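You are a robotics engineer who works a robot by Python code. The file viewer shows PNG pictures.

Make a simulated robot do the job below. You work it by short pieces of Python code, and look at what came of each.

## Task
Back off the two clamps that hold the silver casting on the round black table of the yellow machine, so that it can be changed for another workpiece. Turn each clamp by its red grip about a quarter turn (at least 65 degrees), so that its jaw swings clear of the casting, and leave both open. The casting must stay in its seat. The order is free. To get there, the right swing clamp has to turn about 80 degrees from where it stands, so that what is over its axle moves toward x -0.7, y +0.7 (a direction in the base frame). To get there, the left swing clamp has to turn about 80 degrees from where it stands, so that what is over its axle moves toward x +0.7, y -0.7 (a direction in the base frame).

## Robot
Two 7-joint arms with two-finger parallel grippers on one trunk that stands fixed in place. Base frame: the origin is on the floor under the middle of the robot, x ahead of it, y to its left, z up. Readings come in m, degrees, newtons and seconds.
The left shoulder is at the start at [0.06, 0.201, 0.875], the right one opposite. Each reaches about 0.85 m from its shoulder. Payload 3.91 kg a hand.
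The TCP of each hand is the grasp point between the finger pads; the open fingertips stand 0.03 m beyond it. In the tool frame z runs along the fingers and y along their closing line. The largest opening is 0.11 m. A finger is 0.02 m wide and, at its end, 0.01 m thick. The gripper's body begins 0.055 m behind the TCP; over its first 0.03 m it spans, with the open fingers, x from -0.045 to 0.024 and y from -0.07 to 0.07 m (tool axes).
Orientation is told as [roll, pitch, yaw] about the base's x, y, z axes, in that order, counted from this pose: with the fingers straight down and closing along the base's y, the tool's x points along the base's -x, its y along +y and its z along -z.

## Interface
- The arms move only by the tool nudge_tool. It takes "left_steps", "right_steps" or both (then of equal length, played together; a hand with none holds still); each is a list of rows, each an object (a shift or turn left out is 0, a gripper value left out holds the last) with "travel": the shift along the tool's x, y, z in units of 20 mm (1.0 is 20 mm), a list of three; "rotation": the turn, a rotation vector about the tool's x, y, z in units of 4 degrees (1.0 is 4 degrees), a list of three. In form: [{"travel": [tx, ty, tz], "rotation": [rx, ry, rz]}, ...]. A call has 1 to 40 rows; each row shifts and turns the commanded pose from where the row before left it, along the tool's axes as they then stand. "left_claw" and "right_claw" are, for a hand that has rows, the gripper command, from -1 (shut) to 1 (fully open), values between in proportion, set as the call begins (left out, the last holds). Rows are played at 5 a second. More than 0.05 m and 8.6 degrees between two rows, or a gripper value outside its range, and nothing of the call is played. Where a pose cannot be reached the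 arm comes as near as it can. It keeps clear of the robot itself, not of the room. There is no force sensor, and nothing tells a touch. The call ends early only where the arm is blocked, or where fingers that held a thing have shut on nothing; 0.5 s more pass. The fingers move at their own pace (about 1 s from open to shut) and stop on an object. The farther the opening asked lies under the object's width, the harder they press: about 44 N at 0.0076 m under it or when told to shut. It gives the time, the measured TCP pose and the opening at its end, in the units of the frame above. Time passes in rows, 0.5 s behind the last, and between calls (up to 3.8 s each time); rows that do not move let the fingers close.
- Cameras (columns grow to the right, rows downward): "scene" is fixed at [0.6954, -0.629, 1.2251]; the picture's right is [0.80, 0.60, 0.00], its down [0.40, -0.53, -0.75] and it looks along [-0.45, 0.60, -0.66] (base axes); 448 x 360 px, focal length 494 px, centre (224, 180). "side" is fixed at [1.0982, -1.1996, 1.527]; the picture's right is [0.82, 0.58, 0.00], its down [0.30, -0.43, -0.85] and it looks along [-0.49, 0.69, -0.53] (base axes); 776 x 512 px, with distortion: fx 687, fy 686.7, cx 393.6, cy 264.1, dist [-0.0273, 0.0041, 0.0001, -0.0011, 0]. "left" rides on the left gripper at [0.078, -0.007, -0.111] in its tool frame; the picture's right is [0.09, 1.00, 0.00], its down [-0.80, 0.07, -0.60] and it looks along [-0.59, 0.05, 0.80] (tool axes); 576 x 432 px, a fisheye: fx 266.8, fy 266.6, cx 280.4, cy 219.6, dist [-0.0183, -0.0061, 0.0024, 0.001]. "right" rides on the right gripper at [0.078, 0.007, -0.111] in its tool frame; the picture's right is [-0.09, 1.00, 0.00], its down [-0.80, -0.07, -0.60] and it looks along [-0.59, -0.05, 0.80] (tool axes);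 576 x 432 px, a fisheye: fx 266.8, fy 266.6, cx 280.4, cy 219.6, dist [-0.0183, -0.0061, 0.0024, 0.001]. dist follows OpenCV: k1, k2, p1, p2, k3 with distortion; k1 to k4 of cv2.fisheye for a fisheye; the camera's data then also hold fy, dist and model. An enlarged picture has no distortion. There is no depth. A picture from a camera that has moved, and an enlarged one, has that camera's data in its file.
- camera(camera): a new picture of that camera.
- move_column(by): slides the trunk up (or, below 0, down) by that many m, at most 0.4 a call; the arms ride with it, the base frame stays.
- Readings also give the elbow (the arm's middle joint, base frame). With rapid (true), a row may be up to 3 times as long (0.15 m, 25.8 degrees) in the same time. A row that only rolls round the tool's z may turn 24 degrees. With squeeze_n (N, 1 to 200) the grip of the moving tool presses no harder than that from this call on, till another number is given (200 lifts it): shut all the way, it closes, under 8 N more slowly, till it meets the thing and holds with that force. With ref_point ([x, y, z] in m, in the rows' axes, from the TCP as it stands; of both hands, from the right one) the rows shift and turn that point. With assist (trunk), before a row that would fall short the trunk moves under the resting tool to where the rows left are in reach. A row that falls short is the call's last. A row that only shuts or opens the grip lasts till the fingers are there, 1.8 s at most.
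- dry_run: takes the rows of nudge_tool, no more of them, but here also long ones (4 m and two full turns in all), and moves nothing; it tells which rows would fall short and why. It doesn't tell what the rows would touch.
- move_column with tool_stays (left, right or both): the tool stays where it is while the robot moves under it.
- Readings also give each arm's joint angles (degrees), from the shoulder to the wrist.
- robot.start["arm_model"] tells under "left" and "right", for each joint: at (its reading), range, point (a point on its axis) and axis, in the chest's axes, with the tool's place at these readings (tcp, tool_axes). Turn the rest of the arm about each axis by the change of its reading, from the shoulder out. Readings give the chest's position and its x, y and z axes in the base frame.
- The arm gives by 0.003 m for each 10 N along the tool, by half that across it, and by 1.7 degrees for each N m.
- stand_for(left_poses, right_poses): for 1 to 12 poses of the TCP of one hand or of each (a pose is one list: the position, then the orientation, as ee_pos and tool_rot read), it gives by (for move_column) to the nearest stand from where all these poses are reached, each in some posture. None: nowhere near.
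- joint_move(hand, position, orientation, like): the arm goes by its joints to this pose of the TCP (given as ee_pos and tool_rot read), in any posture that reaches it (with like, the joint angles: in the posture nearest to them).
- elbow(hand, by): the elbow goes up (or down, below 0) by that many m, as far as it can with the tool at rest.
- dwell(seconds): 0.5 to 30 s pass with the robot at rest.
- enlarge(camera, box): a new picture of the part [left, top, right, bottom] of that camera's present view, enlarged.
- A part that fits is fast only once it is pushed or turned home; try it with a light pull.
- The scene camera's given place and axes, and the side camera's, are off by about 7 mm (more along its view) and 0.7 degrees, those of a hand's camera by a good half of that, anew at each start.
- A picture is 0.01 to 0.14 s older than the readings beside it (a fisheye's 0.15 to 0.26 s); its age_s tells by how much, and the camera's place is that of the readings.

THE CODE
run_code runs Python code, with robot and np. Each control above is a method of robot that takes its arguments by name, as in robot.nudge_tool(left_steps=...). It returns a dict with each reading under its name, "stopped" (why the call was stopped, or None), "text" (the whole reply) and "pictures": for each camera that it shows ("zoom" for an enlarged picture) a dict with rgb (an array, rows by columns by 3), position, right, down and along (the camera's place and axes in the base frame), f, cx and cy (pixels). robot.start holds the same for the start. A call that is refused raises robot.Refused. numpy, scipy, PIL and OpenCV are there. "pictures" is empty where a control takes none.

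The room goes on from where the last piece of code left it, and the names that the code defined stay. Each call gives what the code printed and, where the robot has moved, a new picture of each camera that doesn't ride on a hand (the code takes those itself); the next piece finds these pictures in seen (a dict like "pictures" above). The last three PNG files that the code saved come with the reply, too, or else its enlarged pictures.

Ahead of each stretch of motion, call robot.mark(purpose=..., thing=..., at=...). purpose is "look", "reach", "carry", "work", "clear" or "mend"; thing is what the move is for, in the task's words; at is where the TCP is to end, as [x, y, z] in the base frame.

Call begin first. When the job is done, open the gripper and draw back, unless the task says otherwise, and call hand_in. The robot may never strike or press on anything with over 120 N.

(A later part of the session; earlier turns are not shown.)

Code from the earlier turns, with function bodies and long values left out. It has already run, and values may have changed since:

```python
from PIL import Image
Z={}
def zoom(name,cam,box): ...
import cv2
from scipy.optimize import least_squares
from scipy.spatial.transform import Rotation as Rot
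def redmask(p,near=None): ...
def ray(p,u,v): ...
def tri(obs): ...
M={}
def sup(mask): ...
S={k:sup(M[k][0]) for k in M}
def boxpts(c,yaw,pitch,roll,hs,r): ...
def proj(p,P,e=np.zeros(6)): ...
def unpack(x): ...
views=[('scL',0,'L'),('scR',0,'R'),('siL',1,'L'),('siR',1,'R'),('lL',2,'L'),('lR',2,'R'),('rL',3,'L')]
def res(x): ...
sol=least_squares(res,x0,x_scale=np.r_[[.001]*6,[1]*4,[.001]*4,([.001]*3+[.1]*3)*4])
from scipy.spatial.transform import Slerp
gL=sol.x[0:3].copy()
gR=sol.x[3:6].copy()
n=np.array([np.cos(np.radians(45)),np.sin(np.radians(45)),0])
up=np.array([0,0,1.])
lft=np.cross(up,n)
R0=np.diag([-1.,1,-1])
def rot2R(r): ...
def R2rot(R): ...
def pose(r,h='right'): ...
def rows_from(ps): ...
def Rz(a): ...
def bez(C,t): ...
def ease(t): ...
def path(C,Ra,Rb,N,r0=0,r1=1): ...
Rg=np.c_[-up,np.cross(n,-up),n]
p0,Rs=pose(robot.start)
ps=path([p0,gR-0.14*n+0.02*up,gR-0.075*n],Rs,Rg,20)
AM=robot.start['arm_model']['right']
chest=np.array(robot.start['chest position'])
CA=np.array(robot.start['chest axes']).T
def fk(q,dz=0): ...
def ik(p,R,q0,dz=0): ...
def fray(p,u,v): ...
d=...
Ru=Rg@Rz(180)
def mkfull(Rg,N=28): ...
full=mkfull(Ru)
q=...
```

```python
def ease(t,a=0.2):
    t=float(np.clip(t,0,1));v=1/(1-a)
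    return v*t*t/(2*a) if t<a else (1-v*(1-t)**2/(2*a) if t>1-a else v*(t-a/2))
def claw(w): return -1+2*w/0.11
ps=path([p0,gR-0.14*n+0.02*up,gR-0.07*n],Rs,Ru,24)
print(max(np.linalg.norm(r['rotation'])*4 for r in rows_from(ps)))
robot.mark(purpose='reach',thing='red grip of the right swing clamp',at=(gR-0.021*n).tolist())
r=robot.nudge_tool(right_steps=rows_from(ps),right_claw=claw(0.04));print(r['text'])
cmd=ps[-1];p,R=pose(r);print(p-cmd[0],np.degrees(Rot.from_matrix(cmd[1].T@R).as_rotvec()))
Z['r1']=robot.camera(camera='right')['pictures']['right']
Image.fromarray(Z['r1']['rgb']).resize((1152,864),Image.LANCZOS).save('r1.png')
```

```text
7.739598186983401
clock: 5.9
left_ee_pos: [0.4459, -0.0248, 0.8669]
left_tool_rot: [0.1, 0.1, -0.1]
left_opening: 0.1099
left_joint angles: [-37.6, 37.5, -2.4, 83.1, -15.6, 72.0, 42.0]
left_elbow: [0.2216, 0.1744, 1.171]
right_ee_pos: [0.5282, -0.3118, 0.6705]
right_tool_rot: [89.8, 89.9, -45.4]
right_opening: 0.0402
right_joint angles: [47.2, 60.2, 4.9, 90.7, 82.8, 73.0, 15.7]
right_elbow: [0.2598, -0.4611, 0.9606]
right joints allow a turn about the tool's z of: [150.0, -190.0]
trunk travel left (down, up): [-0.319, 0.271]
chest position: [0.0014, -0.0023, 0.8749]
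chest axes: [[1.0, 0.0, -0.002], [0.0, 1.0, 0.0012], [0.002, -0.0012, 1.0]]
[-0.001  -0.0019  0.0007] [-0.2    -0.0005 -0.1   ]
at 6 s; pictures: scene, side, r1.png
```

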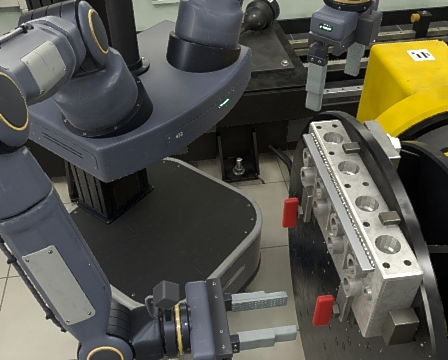

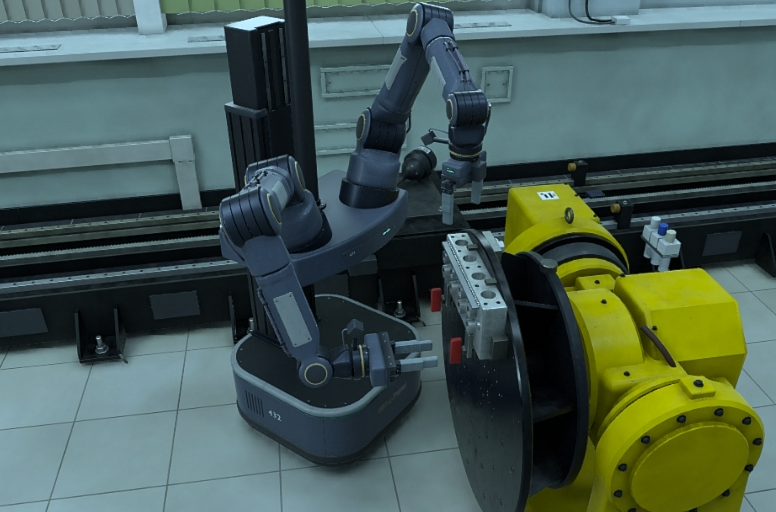

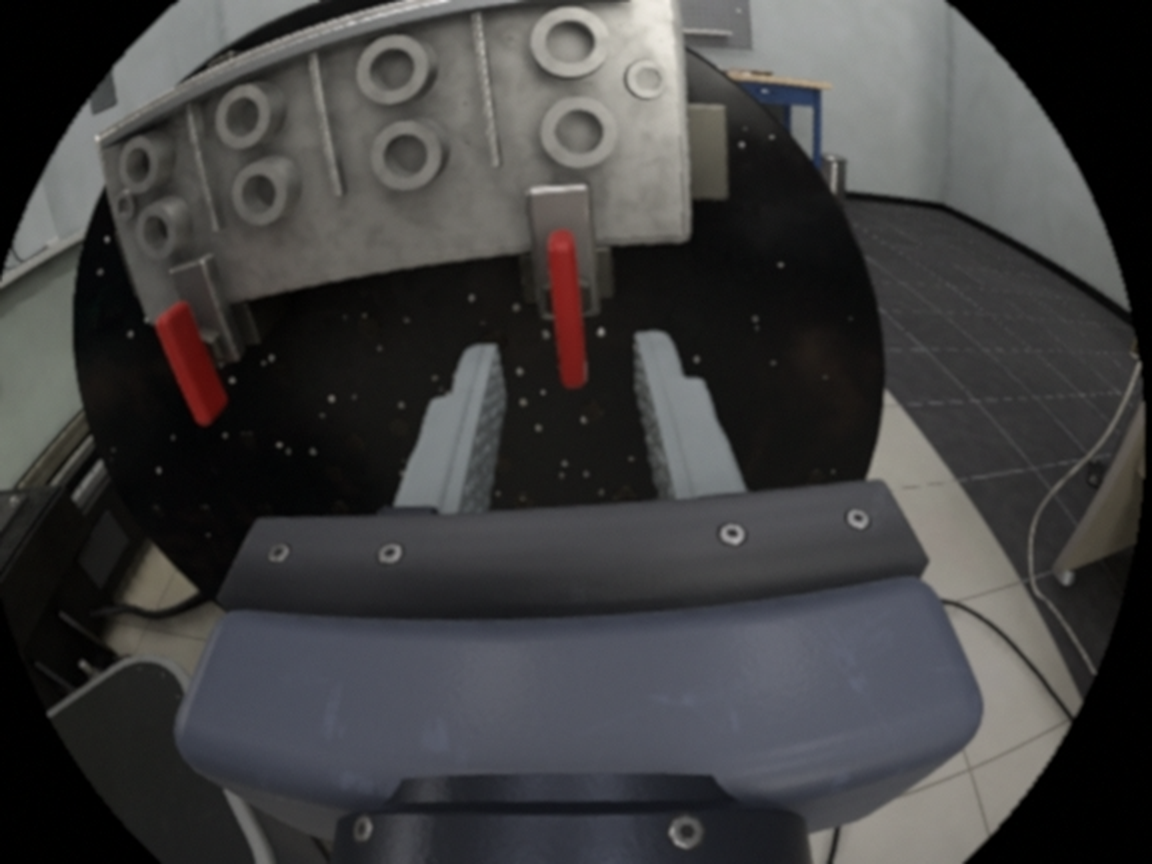

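```python
zoom('r1R','right',[215,85,355,225]);zoom('r1L','right',[50,120,150,220]);zoom('si1','side',[380,310,510,396]);zoom('sc1','scene',[250,280,350,360])
pm,Rm=pose(r)
def overlay(k,pts,e=np.zeros(6),s=2):
    im=cv2.resize(Z[k]['rgb'],None,fx=s,fy=s,interpolation=cv2.INTER_CUBIC)
    for u,v in proj(Z[k],np.array(pts),e): cv2.circle(im,(int(round((u+.5)*s)),int(round((v+.5)*s))),3,(0,255,0),-1)
    return im
E=unpack(sol.x)[-1]
tips=[pm+Rm@np.array([x,y,z]) for x in(-.01,0,.01) for y in (-.02,.02) for z in (0.03,)]
corn=[gR+a*0.0106*n+b*0.0293*up for a in(-1,1) for b in(-1,1)]
Image.fromarray(overlay('r1R',tips+corn)).save('a.png')
Image.fromarray(overlay('si1',tips+corn,E[1])).save('b.png')
Image.fromarray(overlay('sc1',tips+corn,E[0],3)).save('c.png')
```

```text
r1R {'position': array([ 0.4528, -0.3939,  0.7473]), 'right': array([ 0.7024, -0.7065, -0.086 ]), 'down': array([-0.4703, -0.37  , -0.8012]), 'along': array([ 0.5342,  0.6032, -0.5922]), 'f': 966.8, 'cx': 267.7, 'cy': 555.5, 'age_s': 0.246, 'rgb': (576, 576, 3)}
r1L {'position': array([ 0.4528, -0.3939,  0.7473]), 'right': array([ 0.7024, -0.7065, -0.086 ]), 'down': array([-0.4703, -0.37  , -0.8012]), 'along': array([ 0.5342,  0.6032, -0.5922]), 'f': 743.1, 'cx': 973.1, 'cy': 497.6, 'age_s': 0.246, 'rgb': (576, 576, 3)}
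si1 {'position': array([ 1.0982, -1.1996,  1.527 ]), 'right': array([0.8157, 0.5785, 0.    ]), 'down': array([ 0.3038, -0.4282, -0.8511]), 'along': array([-0.4924,  0.6942, -0.525 ]), 'f': 4082.7, 'cx': 81.5, 'cy': -272.9, 'age_s': 0.099, 'rgb': (513, 776, 3)}
sc1 {'position': array([ 0.6954, -0.629 ,  1.2251]), 'right': array([0.8014, 0.5981, 0.    ]), 'down': array([ 0.395 , -0.5293, -0.7509]), 'along': array([-0.4491,  0.6018, -0.6604]), 'f': 2215.6, 'cx': -116.5, 'cy': -446.4, 'age_s': 0.122, 'rgb': (360, 448, 3)}
at 6 s; pictures: a.png, b.png, c.png
```

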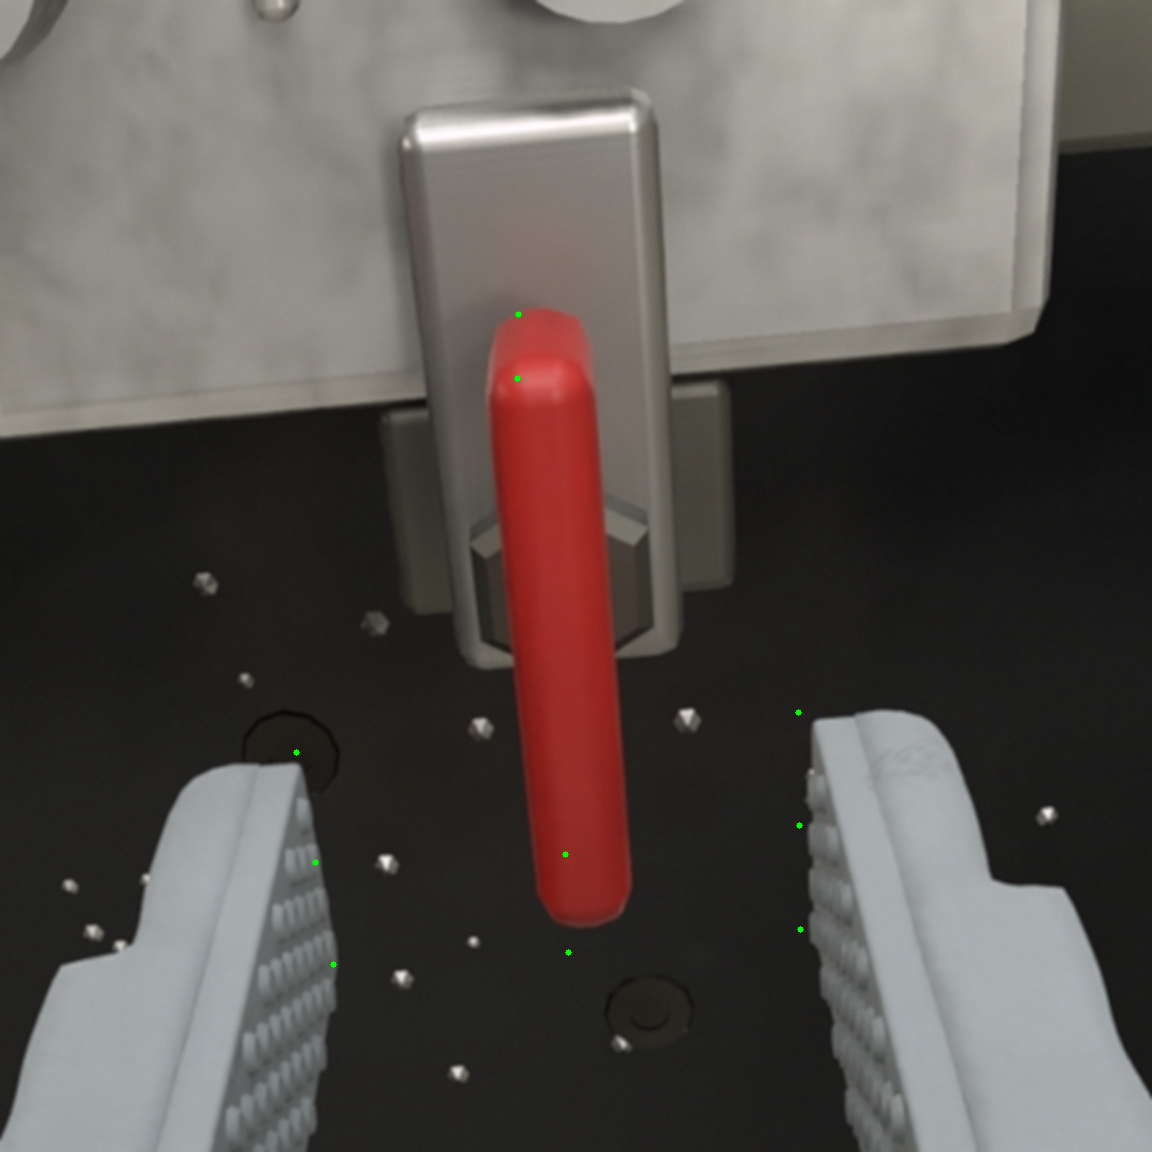

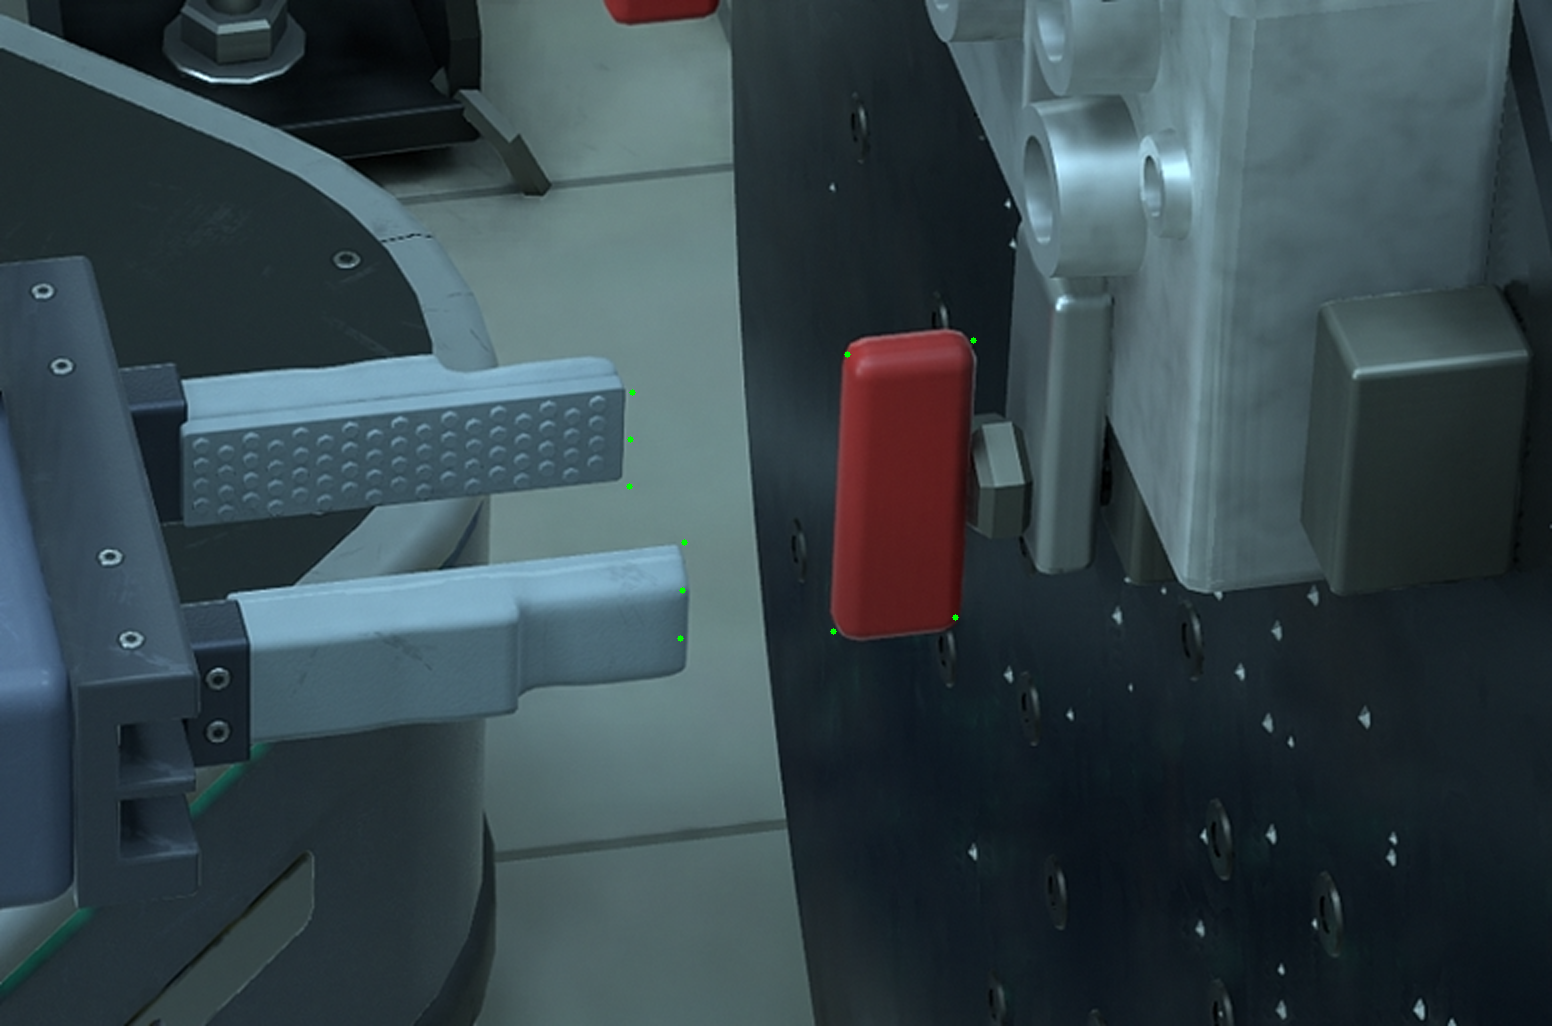

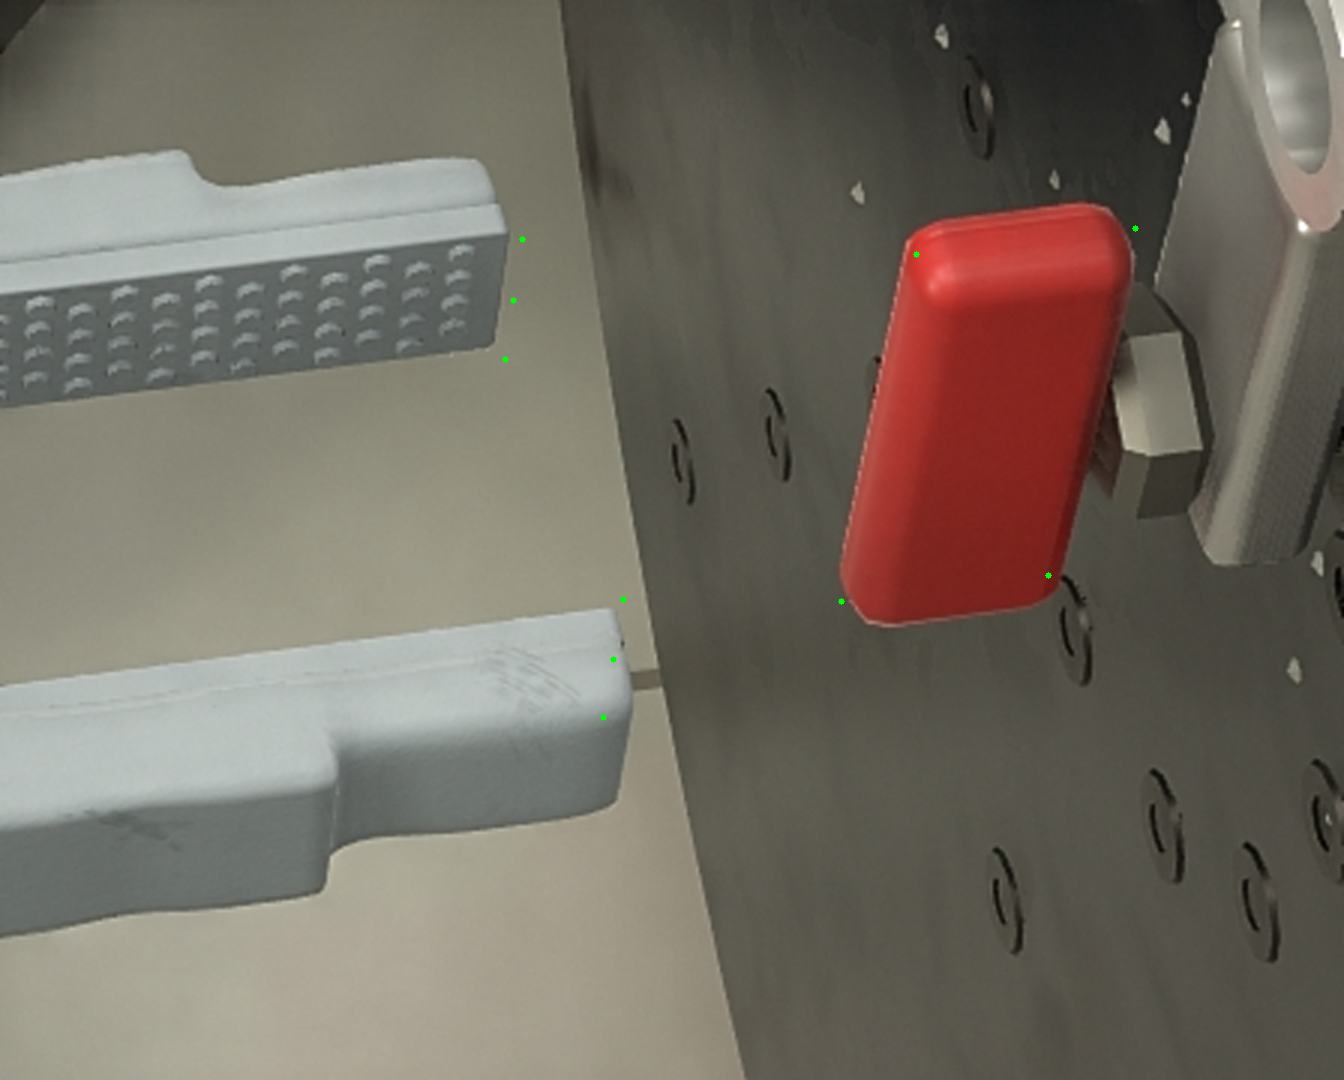

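```python
for k in ('r1R','r1L'):
    M[k]=redmask(Z[k]);S[k]=sup(M[k][0])
views+= [('r1R',3,'R'),('r1L',3,'L')]
fo=[('r1R',3,2,(1,-1),(300,764)),('r1R',3,2,(1,1),(815,719)),('si1',1,2,(1,-1),(625,388)),('si1',1,2,(-1,-1),(622,479)),('si1',1,2,(1,1),(678,545)),('sc1',0,3,(1,-1),(506,232)),('sc1',0,3,(-1,-1),(492,346)),('sc1',0,3,(1,1),(611,608))]
def res2(x):
    out=[res(x[:38])];E=unpack(x[:38])[-1];w,g,t=x[38:41]
    for k,ci,s,(a,b),uv in fo:
        out.append((proj(Z[k],pm+Rm@np.array([a*w,b*g,t]),E[ci])[0]-(np.array(uv)/s-.5))/1.0)
    out.append((x[38:41]-[0.01,0.0201,0.03])/0.001)
    return np.concatenate(out)
sol2=least_squares(res2,np.r_[sol.x,0.01,0.02,0.03],x_scale=np.r_[[.001]*6,[1]*4,[.001]*4,([.001]*3+[.1]*3)*4,[.001]*3])
print(unpack(sol2.x[:38]),sol2.x[38:],sol2.cost,sol2.fun[-19:])
print(np.sqrt(np.diag(np.linalg.inv(sol2.jac.T@sol2.jac)))[:14])
print('in tool',Rm.T@(sol2.x[3:6]-pm),Rm.T@(sol2.x[0:3]-pm))
d=sol2.x[0:3]-sol2.x[3:6];print(d,np.linalg.norm(d),np.degrees(np.arctan2(d[1],d[0]))-90)
print(Rm.T@(Z['r1R']['position']-pm), Rs.T@(Z['rL']['position']-p0))
print(fk(np.array(r['right_joint angles']))[0],pm,cmd[0])
```

```text
(array([ 0.4528, -0.1341,  0.6701]), array([ 0.5795, -0.2607,  0.67  ]), np.float64(44.42210649226388), np.float64(-0.2010301185667738), np.float64(-0.04572693154142906), np.float64(-0.08272774622073087), array([0.0107, 0.005 , 0.0296]), np.float64(0.003913534489332582), array([[ 0.0003,  0.002 , -0.0016, -0.3716, -0.1527, -0.0231],
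       [-0.002 , -0.0011, -0.002 ,  0.043 , -0.0207,  0.0964],
       [ 0.0008,  0.0016, -0.0025,  0.2206,  0.0609,  0.2221],
       [ 0.0013, -0.0007, -0.0024, -0.5365, -0.7639,  0.0436]])) [0.0093 0.0208 0.0293] 55.53540081632521 [ 0.0648 -1.3806  0.0728 -0.4079 -0.5667  1.4543 -0.5809 -0.4809  0.0078
  1.0204  0.2001  0.8275 -0.3378 -0.4279  0.0654 -0.0644 -0.7434  0.6859
 -0.7104]
[0.0005 0.0006 0.0004 0.0004 0.0003 0.0002 0.4693 0.1638 0.1844 0.1772
 0.0001 0.0001 0.0002 0.0002]
in tool [-0.0005 -0.0001  0.0724] [-0.     -0.1792  0.0718]
[-0.1267  0.1267  0.0001] 0.1791155856629833 45.00146471131808
[ 0.0768  0.0053 -0.1114] [ 0.08    0.0068 -0.112 ]
[ 0.5267 -0.312   0.6719] [ 0.5282 -0.3118  0.6705] [ 0.5292 -0.3099  0.6698]
at 6 s; pictures: none, as the robot has not moved
```

```python
cR=cmd[0]+Ru@np.array([-0.0005,-0.0001,0.0724]); cL=cR+0.1792*lft
def go(ps,**kw):
    global cmd,r
    r=robot.nudge_tool(right_steps=rows_from(ps),**kw);cmd=ps[-1];p,R=pose(r)
    print(r['stopped'],r['clock'],p,'err',p-cmd[0],np.degrees(Rot.from_matrix(cmd[1].T@R).as_rotvec()),'open',r['right_opening'],r['right_joint angles'])
    return r
go(path([cmd[0],cR-0.0215*n],Ru,Ru,5))
if not r['stopped']: go([cmd,cmd],right_claw=-1)
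zoom('r2','right',[215,115,355,255]);zoom('si2','side',[400,310,530,396])
Image.fromarray(Z['r2']['rgb']).save('a.png');Image.fromarray(Z['si2']['rgb']).save('b.png')
```

```text
None 7.3 [ 0.5639 -0.2731  0.6698] err [-0.0012  0.0008  0.0005] [-0.2    -0.0144 -0.099 ] open 0.0402 [42.7, 62.7, 7.6, 88.7, 86.6, 68.2, 15.1]
None 8.1 [ 0.5667 -0.2751  0.6696] err [ 0.0016 -0.0012  0.0003] [-0.3    -0.09   -0.0436] open 0.0096 [42.6, 62.8, 7.6, 88.4, 86.6, 68.1, 15.4]
r2 {'position': array([ 0.491 , -0.359 ,  0.7465]), 'right': array([ 0.701 , -0.7079, -0.0869]), 'down': array([-0.4723, -0.3693, -0.8004]), 'along': array([ 0.5345,  0.6021, -0.5932]), 'f': 1009.3, 'cx': 267.9, 'cy': 434.7, 'age_s': 0.226, 'rgb': (576, 576, 3)}
si2 {'position': array([ 1.0982, -1.1996,  1.527 ]), 'right': array([0.8157, 0.5785, 0.    ]), 'down': array([ 0.3038, -0.4282, -0.8511]), 'along': array([-0.4924,  0.6942, -0.525 ]), 'f': 4078.7, 'cx': -37.2, 'cy': -272.7, 'age_s': 0.113, 'rgb': (513, 776, 3)}
at 8 s; pictures: scene, side, a.png, b.png
```

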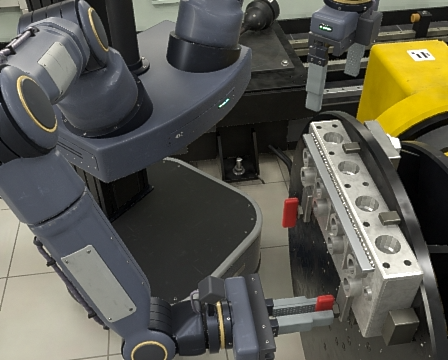

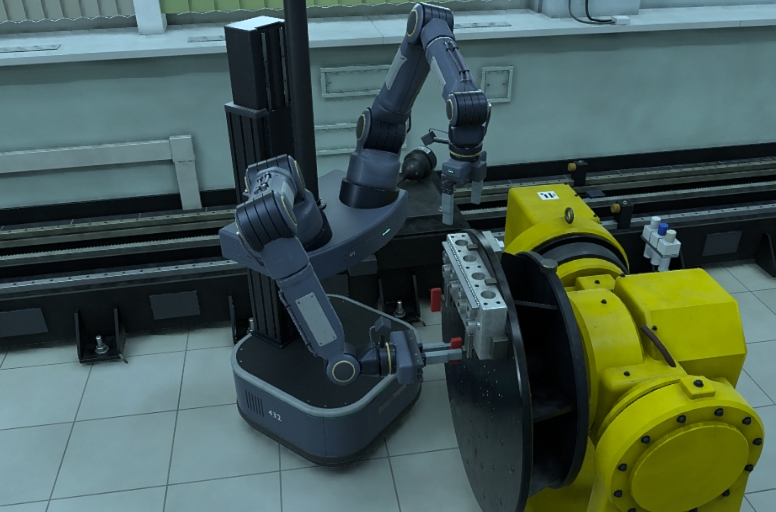

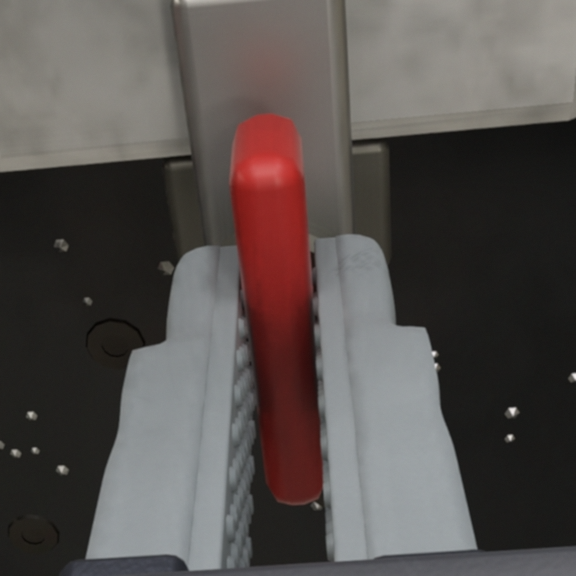

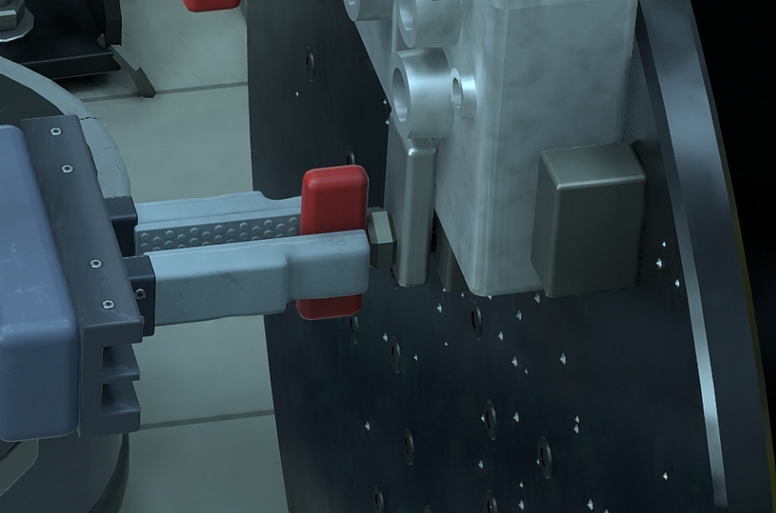

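```python
print('top goes to',(Ru@Rz(-80))[:,0])
robot.mark(purpose='work',thing='right swing clamp',at=cmd[0].tolist())
go(path([cmd[0],cmd[0]],Ru,Ru@Rz(-80),12))
zoom('r3','right',[190,70,380,260]);zoom('si3','side',[400,310,530,396])
Image.fromarray(Z['r3']['rgb']).save('a.png');Image.fromarray(Z['si3']['rgb']).save('b.png')
```

```text
top goes to [-0.6964  0.6964  0.1736]
None 10.8 [ 0.5705 -0.2819  0.6626] err [ 0.0054 -0.008  -0.0067] [ 0.9834 -1.9077  4.0232] open 0.0509 [43.3, 62.7, 8.2, 88.4, 87.1, 66.2, -60.9]
r3 {'position': array([ 0.4378, -0.3041,  0.6907]), 'right': array([ 0.2387, -0.2217,  0.9454]), 'down': array([ 0.0858, -0.965 , -0.2479]), 'along': array([ 0.9672,  0.1404, -0.2114]), 'f': 677.0, 'cx': 272.2, 'cy': 461.5, 'age_s': 0.227, 'rgb': (576, 576, 3)}
si3 {'position': array([ 1.0982, -1.1996,  1.527 ]), 'right': array([0.8157, 0.5785, 0.    ]), 'down': array([ 0.3038, -0.4282, -0.8511]), 'along': array([-0.4924,  0.6942, -0.525 ]), 'f': 4078.7, 'cx': -37.2, 'cy': -272.7, 'age_s': 0.12, 'rgb': (513, 776, 3)}
at 11 s; pictures: scene, side, a.png, b.png
```

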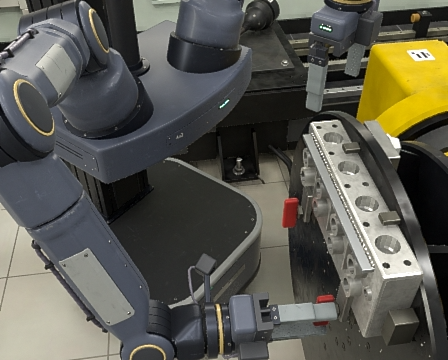

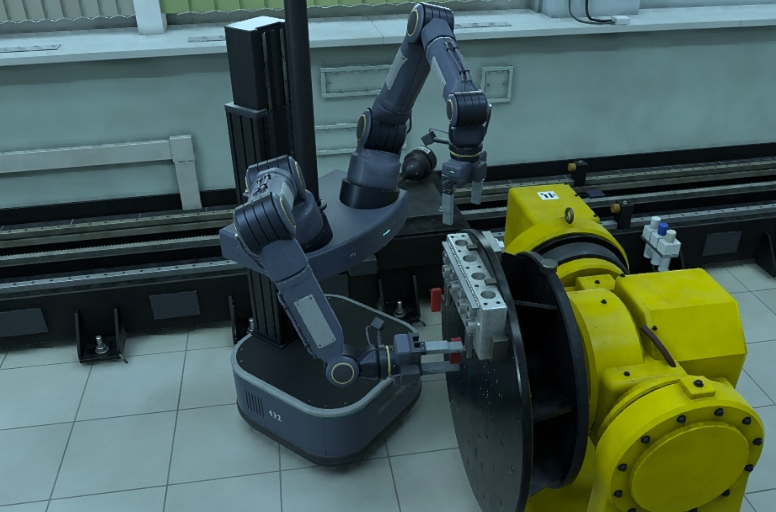

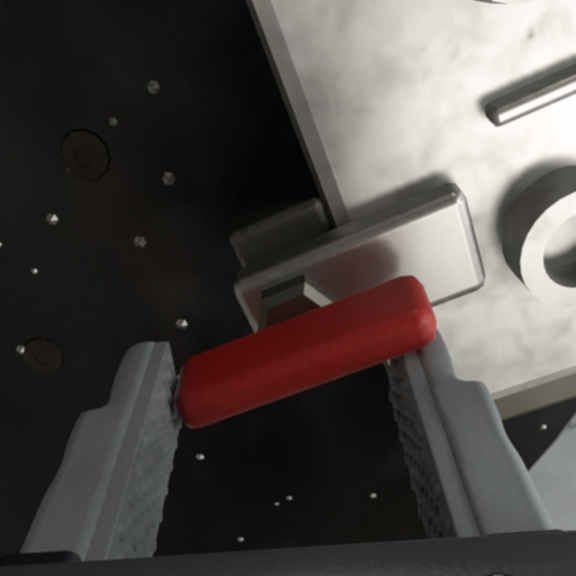

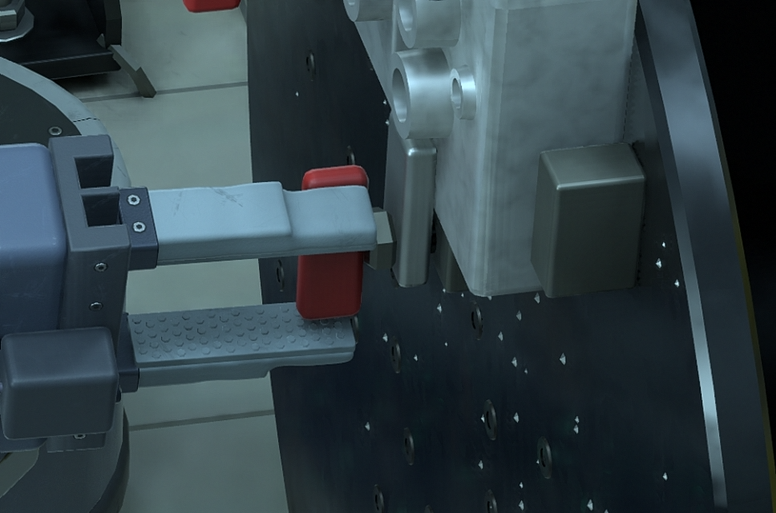

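```python
zoom('scR3','scene',[300,275,375,335])
a=np.hstack([Z['scR']['rgb'],Z['scR3']['rgb'],np.clip(3*np.abs(Z['scR']['rgb'].astype(int)-Z['scR3']['rgb']),0,255).astype(np.uint8)])
Image.fromarray(a).save('a.png')
Image.fromarray(np.clip(3*np.abs(Z['si2']['rgb'].astype(int)-Z['si3']['rgb']),0,255).astype(np.uint8)).save('b.png')
Image.fromarray(Z['r1L']['rgb']).resize((1152,1152),Image.LANCZOS).save('c.png')
print(r['text'])
```

```text
scR3 {'position': array([ 0.6954, -0.629 ,  1.2251]), 'right': array([0.8014, 0.5981, 0.    ]), 'down': array([ 0.395 , -0.5293, -0.7509]), 'along': array([-0.4491,  0.6018, -0.6604]), 'f': 2954.1, 'cx': -454.0, 'cy': -566.7, 'age_s': 0.109, 'rgb': (360, 448, 3)}
clock: 10.8
left_ee_pos: [0.4453, -0.0247, 0.8661]
left_tool_rot: [0.1, 0.2, -0.1]
left_opening: 0.1099
left_joint angles: [-37.7, 37.1, -2.4, 83.5, -15.6, 71.9, 42.2]
left_elbow: [0.2184, 0.1762, 1.1704]
right_ee_pos: [0.5705, -0.2819, 0.6626]
right_tool_rot: [88.6, 14.0, -47.0]
right_opening: 0.0509
right_joint angles: [43.3, 62.7, 8.2, 88.4, 87.1, 66.2, -60.9]
right_elbow: [0.2796, -0.4467, 0.9488]
right joints allow a turn about the tool's z of: [230.0, -110.0]
trunk travel left (down, up): [-0.319, 0.271]
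chest position: [0.0044, -0.0027, 0.8745]
chest axes: [[1.0, -0.0001, -0.005], [0.0001, 1.0, 0.0027], [0.005, -0.0027, 1.0]]
at 13 s; pictures: a.png, b.png, c.png
```

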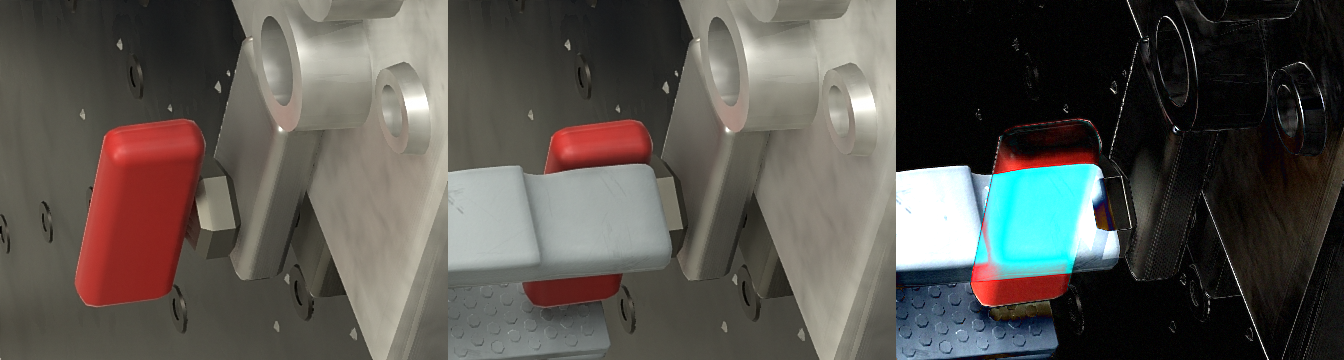

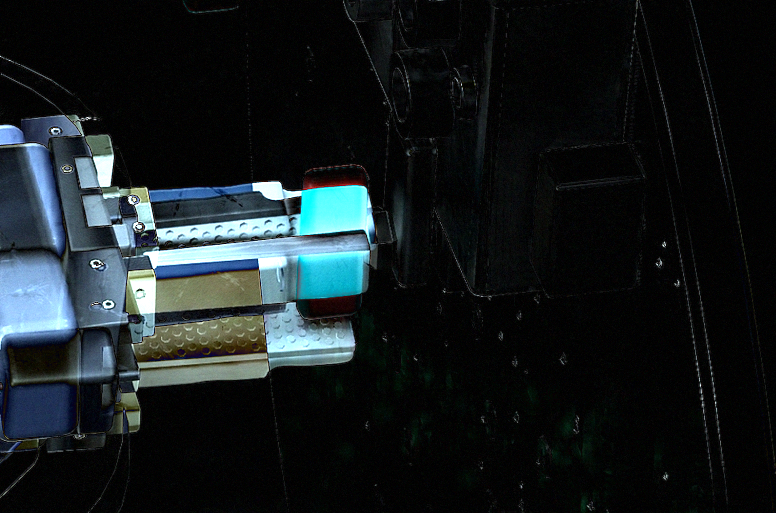

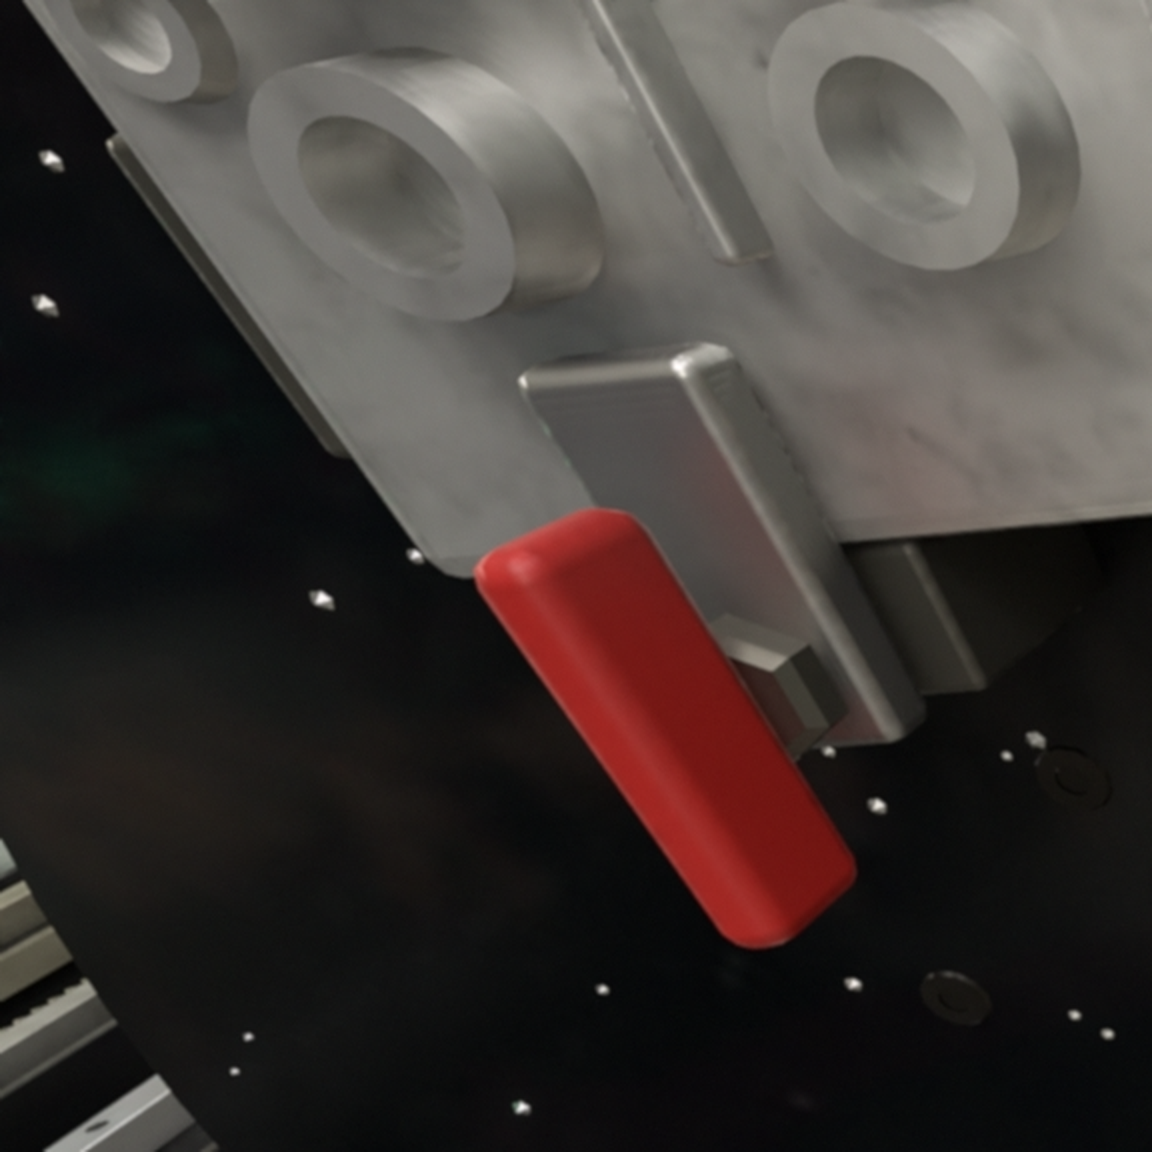

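```python
robot.mark(purpose='mend',thing='red grip of the swing clamp on the robot\'s right',at=cmd[0].tolist())
go(path([cmd[0],cmd[0]],cmd[1],Ru,10),right_claw=claw(0.07))
if not r['stopped']: go([cmd,cmd],right_claw=-1)
if not r['stopped'] and 0.006<r['right_opening']<0.012:
    robot.mark(purpose='work',thing='swing clamp on the robot\'s right',at=cmd[0].tolist())
    go(path([cmd[0],cmd[0]],Ru,Ru@Rz(12),3))
zoom('r4','right',[190,70,380,260]);zoom('si4','side',[400,310,530,396])
Image.fromarray(Z['r4']['rgb']).save('a.png');Image.fromarray(Z['si4']['rgb']).save('b.png')
```

```text
None 15.4 [ 0.5635 -0.2753  0.6704] err [-0.0016 -0.0014  0.0011] [-0.     -0.1918 -0.0568] open 0.0697 [42.8, 62.6, 7.5, 88.7, 86.3, 68.1, 15.4]
None 16.7 [ 0.565  -0.2775  0.669 ] err [-0.0001 -0.0036 -0.0003] [-0.3    -0.2691  0.1327] open 0.0098 [42.7, 62.7, 7.5, 88.4, 86.3, 68.1, 15.8]
None 17.7 [ 0.5654 -0.2762  0.6695] err [ 0.0003 -0.0023  0.0002] [-0.0239 -0.2276 -1.9026] open 0.0123 [42.0, 62.6, 6.5, 88.4, 87.0, 68.8, 25.8]
r4 {'position': array([ 0.5003, -0.368 ,  0.7452]), 'right': array([ 0.6802, -0.6842, -0.2627]), 'down': array([-0.5725, -0.2722, -0.7734]), 'along': array([ 0.4578,  0.6765, -0.5768]), 'f': 677.0, 'cx': 272.2, 'cy': 461.5, 'age_s': 0.237, 'rgb': (576, 576, 3)}
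si4 {'position': array([ 1.0982, -1.1996,  1.527 ]), 'right': array([0.8157, 0.5785, 0.    ]), 'down': array([ 0.3038, -0.4282, -0.8511]), 'along': array([-0.4924,  0.6942, -0.525 ]), 'f': 4078.7, 'cx': -37.2, 'cy': -272.7, 'age_s': 0.124, 'rgb': (513, 776, 3)}
at 18 s; pictures: scene, side, a.png, b.png
```

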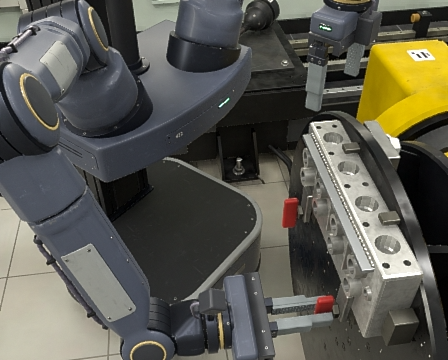

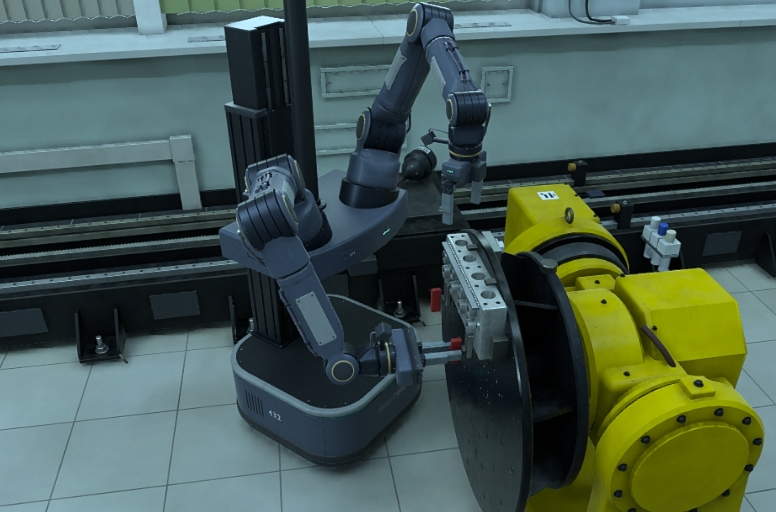

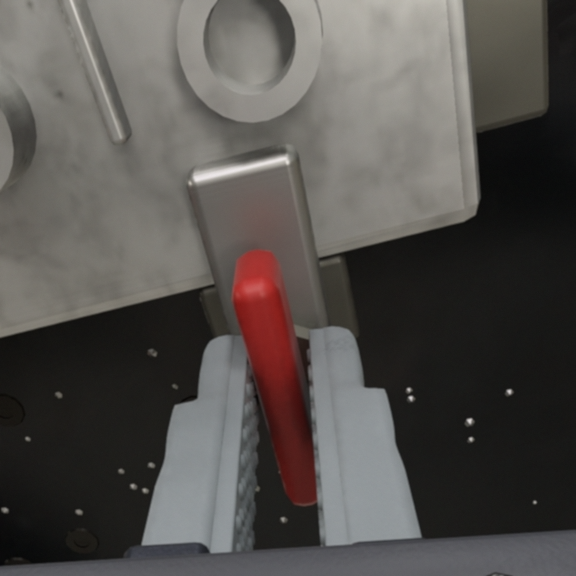

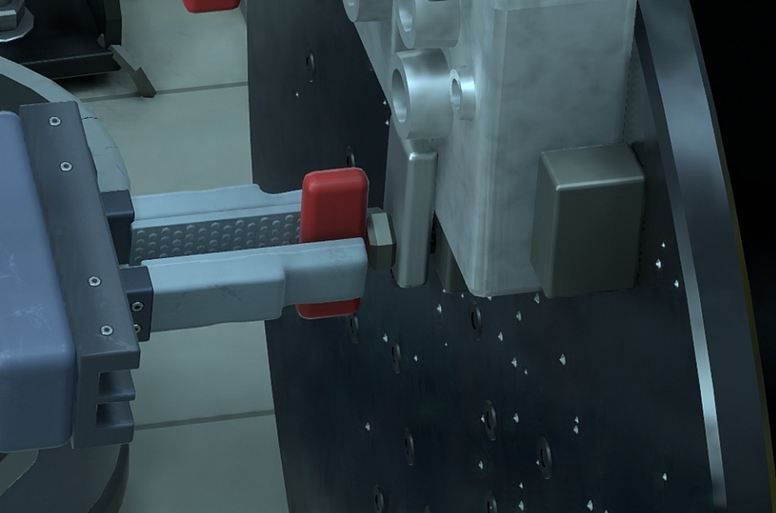

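```python
zoom('scR4','scene',[300,275,375,335]);zoom('r5','right',[190,70,380,260])
a=np.hstack([Z['scR']['rgb'],Z['scR4']['rgb']])
Image.fromarray(a).resize((a.shape[1]*2,a.shape[0]*2),Image.LANCZOS).save('a.png')
Image.fromarray(np.hstack([Z['r4']['rgb'],Z['r5']['rgb']])).save('b.png')
E=unpack(sol2.x[:38])[-1]
def rect(k,c,depth,e,half=0.07,res=0.00025):
    g=np.arange(-half,half,res);U,V=np.meshgrid(g,g)
    P=c+depth*n-U.reshape(-1,1)*lft-V.reshape(-1,1)*up
    uv=proj(Z[k],P,e).astype(np.float32)
    return cv2.remap(Z[k]['rgb'],uv[:,0].reshape(U.shape),uv[:,1].reshape(U.shape),cv2.INTER_CUBIC)
Image.fromarray(np.hstack([rect(k,cR,0.021,E[3]) for k in ('r1R','r3','r5')])).save('c.png')
print(robot.camera(camera='right')['text'])
```

```text
scR4 {'position': array([ 0.6954, -0.629 ,  1.2251]), 'right': array([0.8014, 0.5981, 0.    ]), 'down': array([ 0.395 , -0.5293, -0.7509]), 'along': array([-0.4491,  0.6018, -0.6604]), 'f': 2954.1, 'cx': -454.0, 'cy': -566.7, 'age_s': 0.113, 'rgb': (360, 448, 3)}
r5 {'position': array([ 0.5003, -0.368 ,  0.7452]), 'right': array([ 0.6802, -0.6842, -0.2627]), 'down': array([-0.5725, -0.2722, -0.7734]), 'along': array([ 0.4578,  0.6765, -0.5768]), 'f': 677.0, 'cx': 272.2, 'cy': 461.5, 'age_s': 0.237, 'rgb': (576, 576, 3)}
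taken
at 18 s; pictures: a.png, b.png, c.png
```

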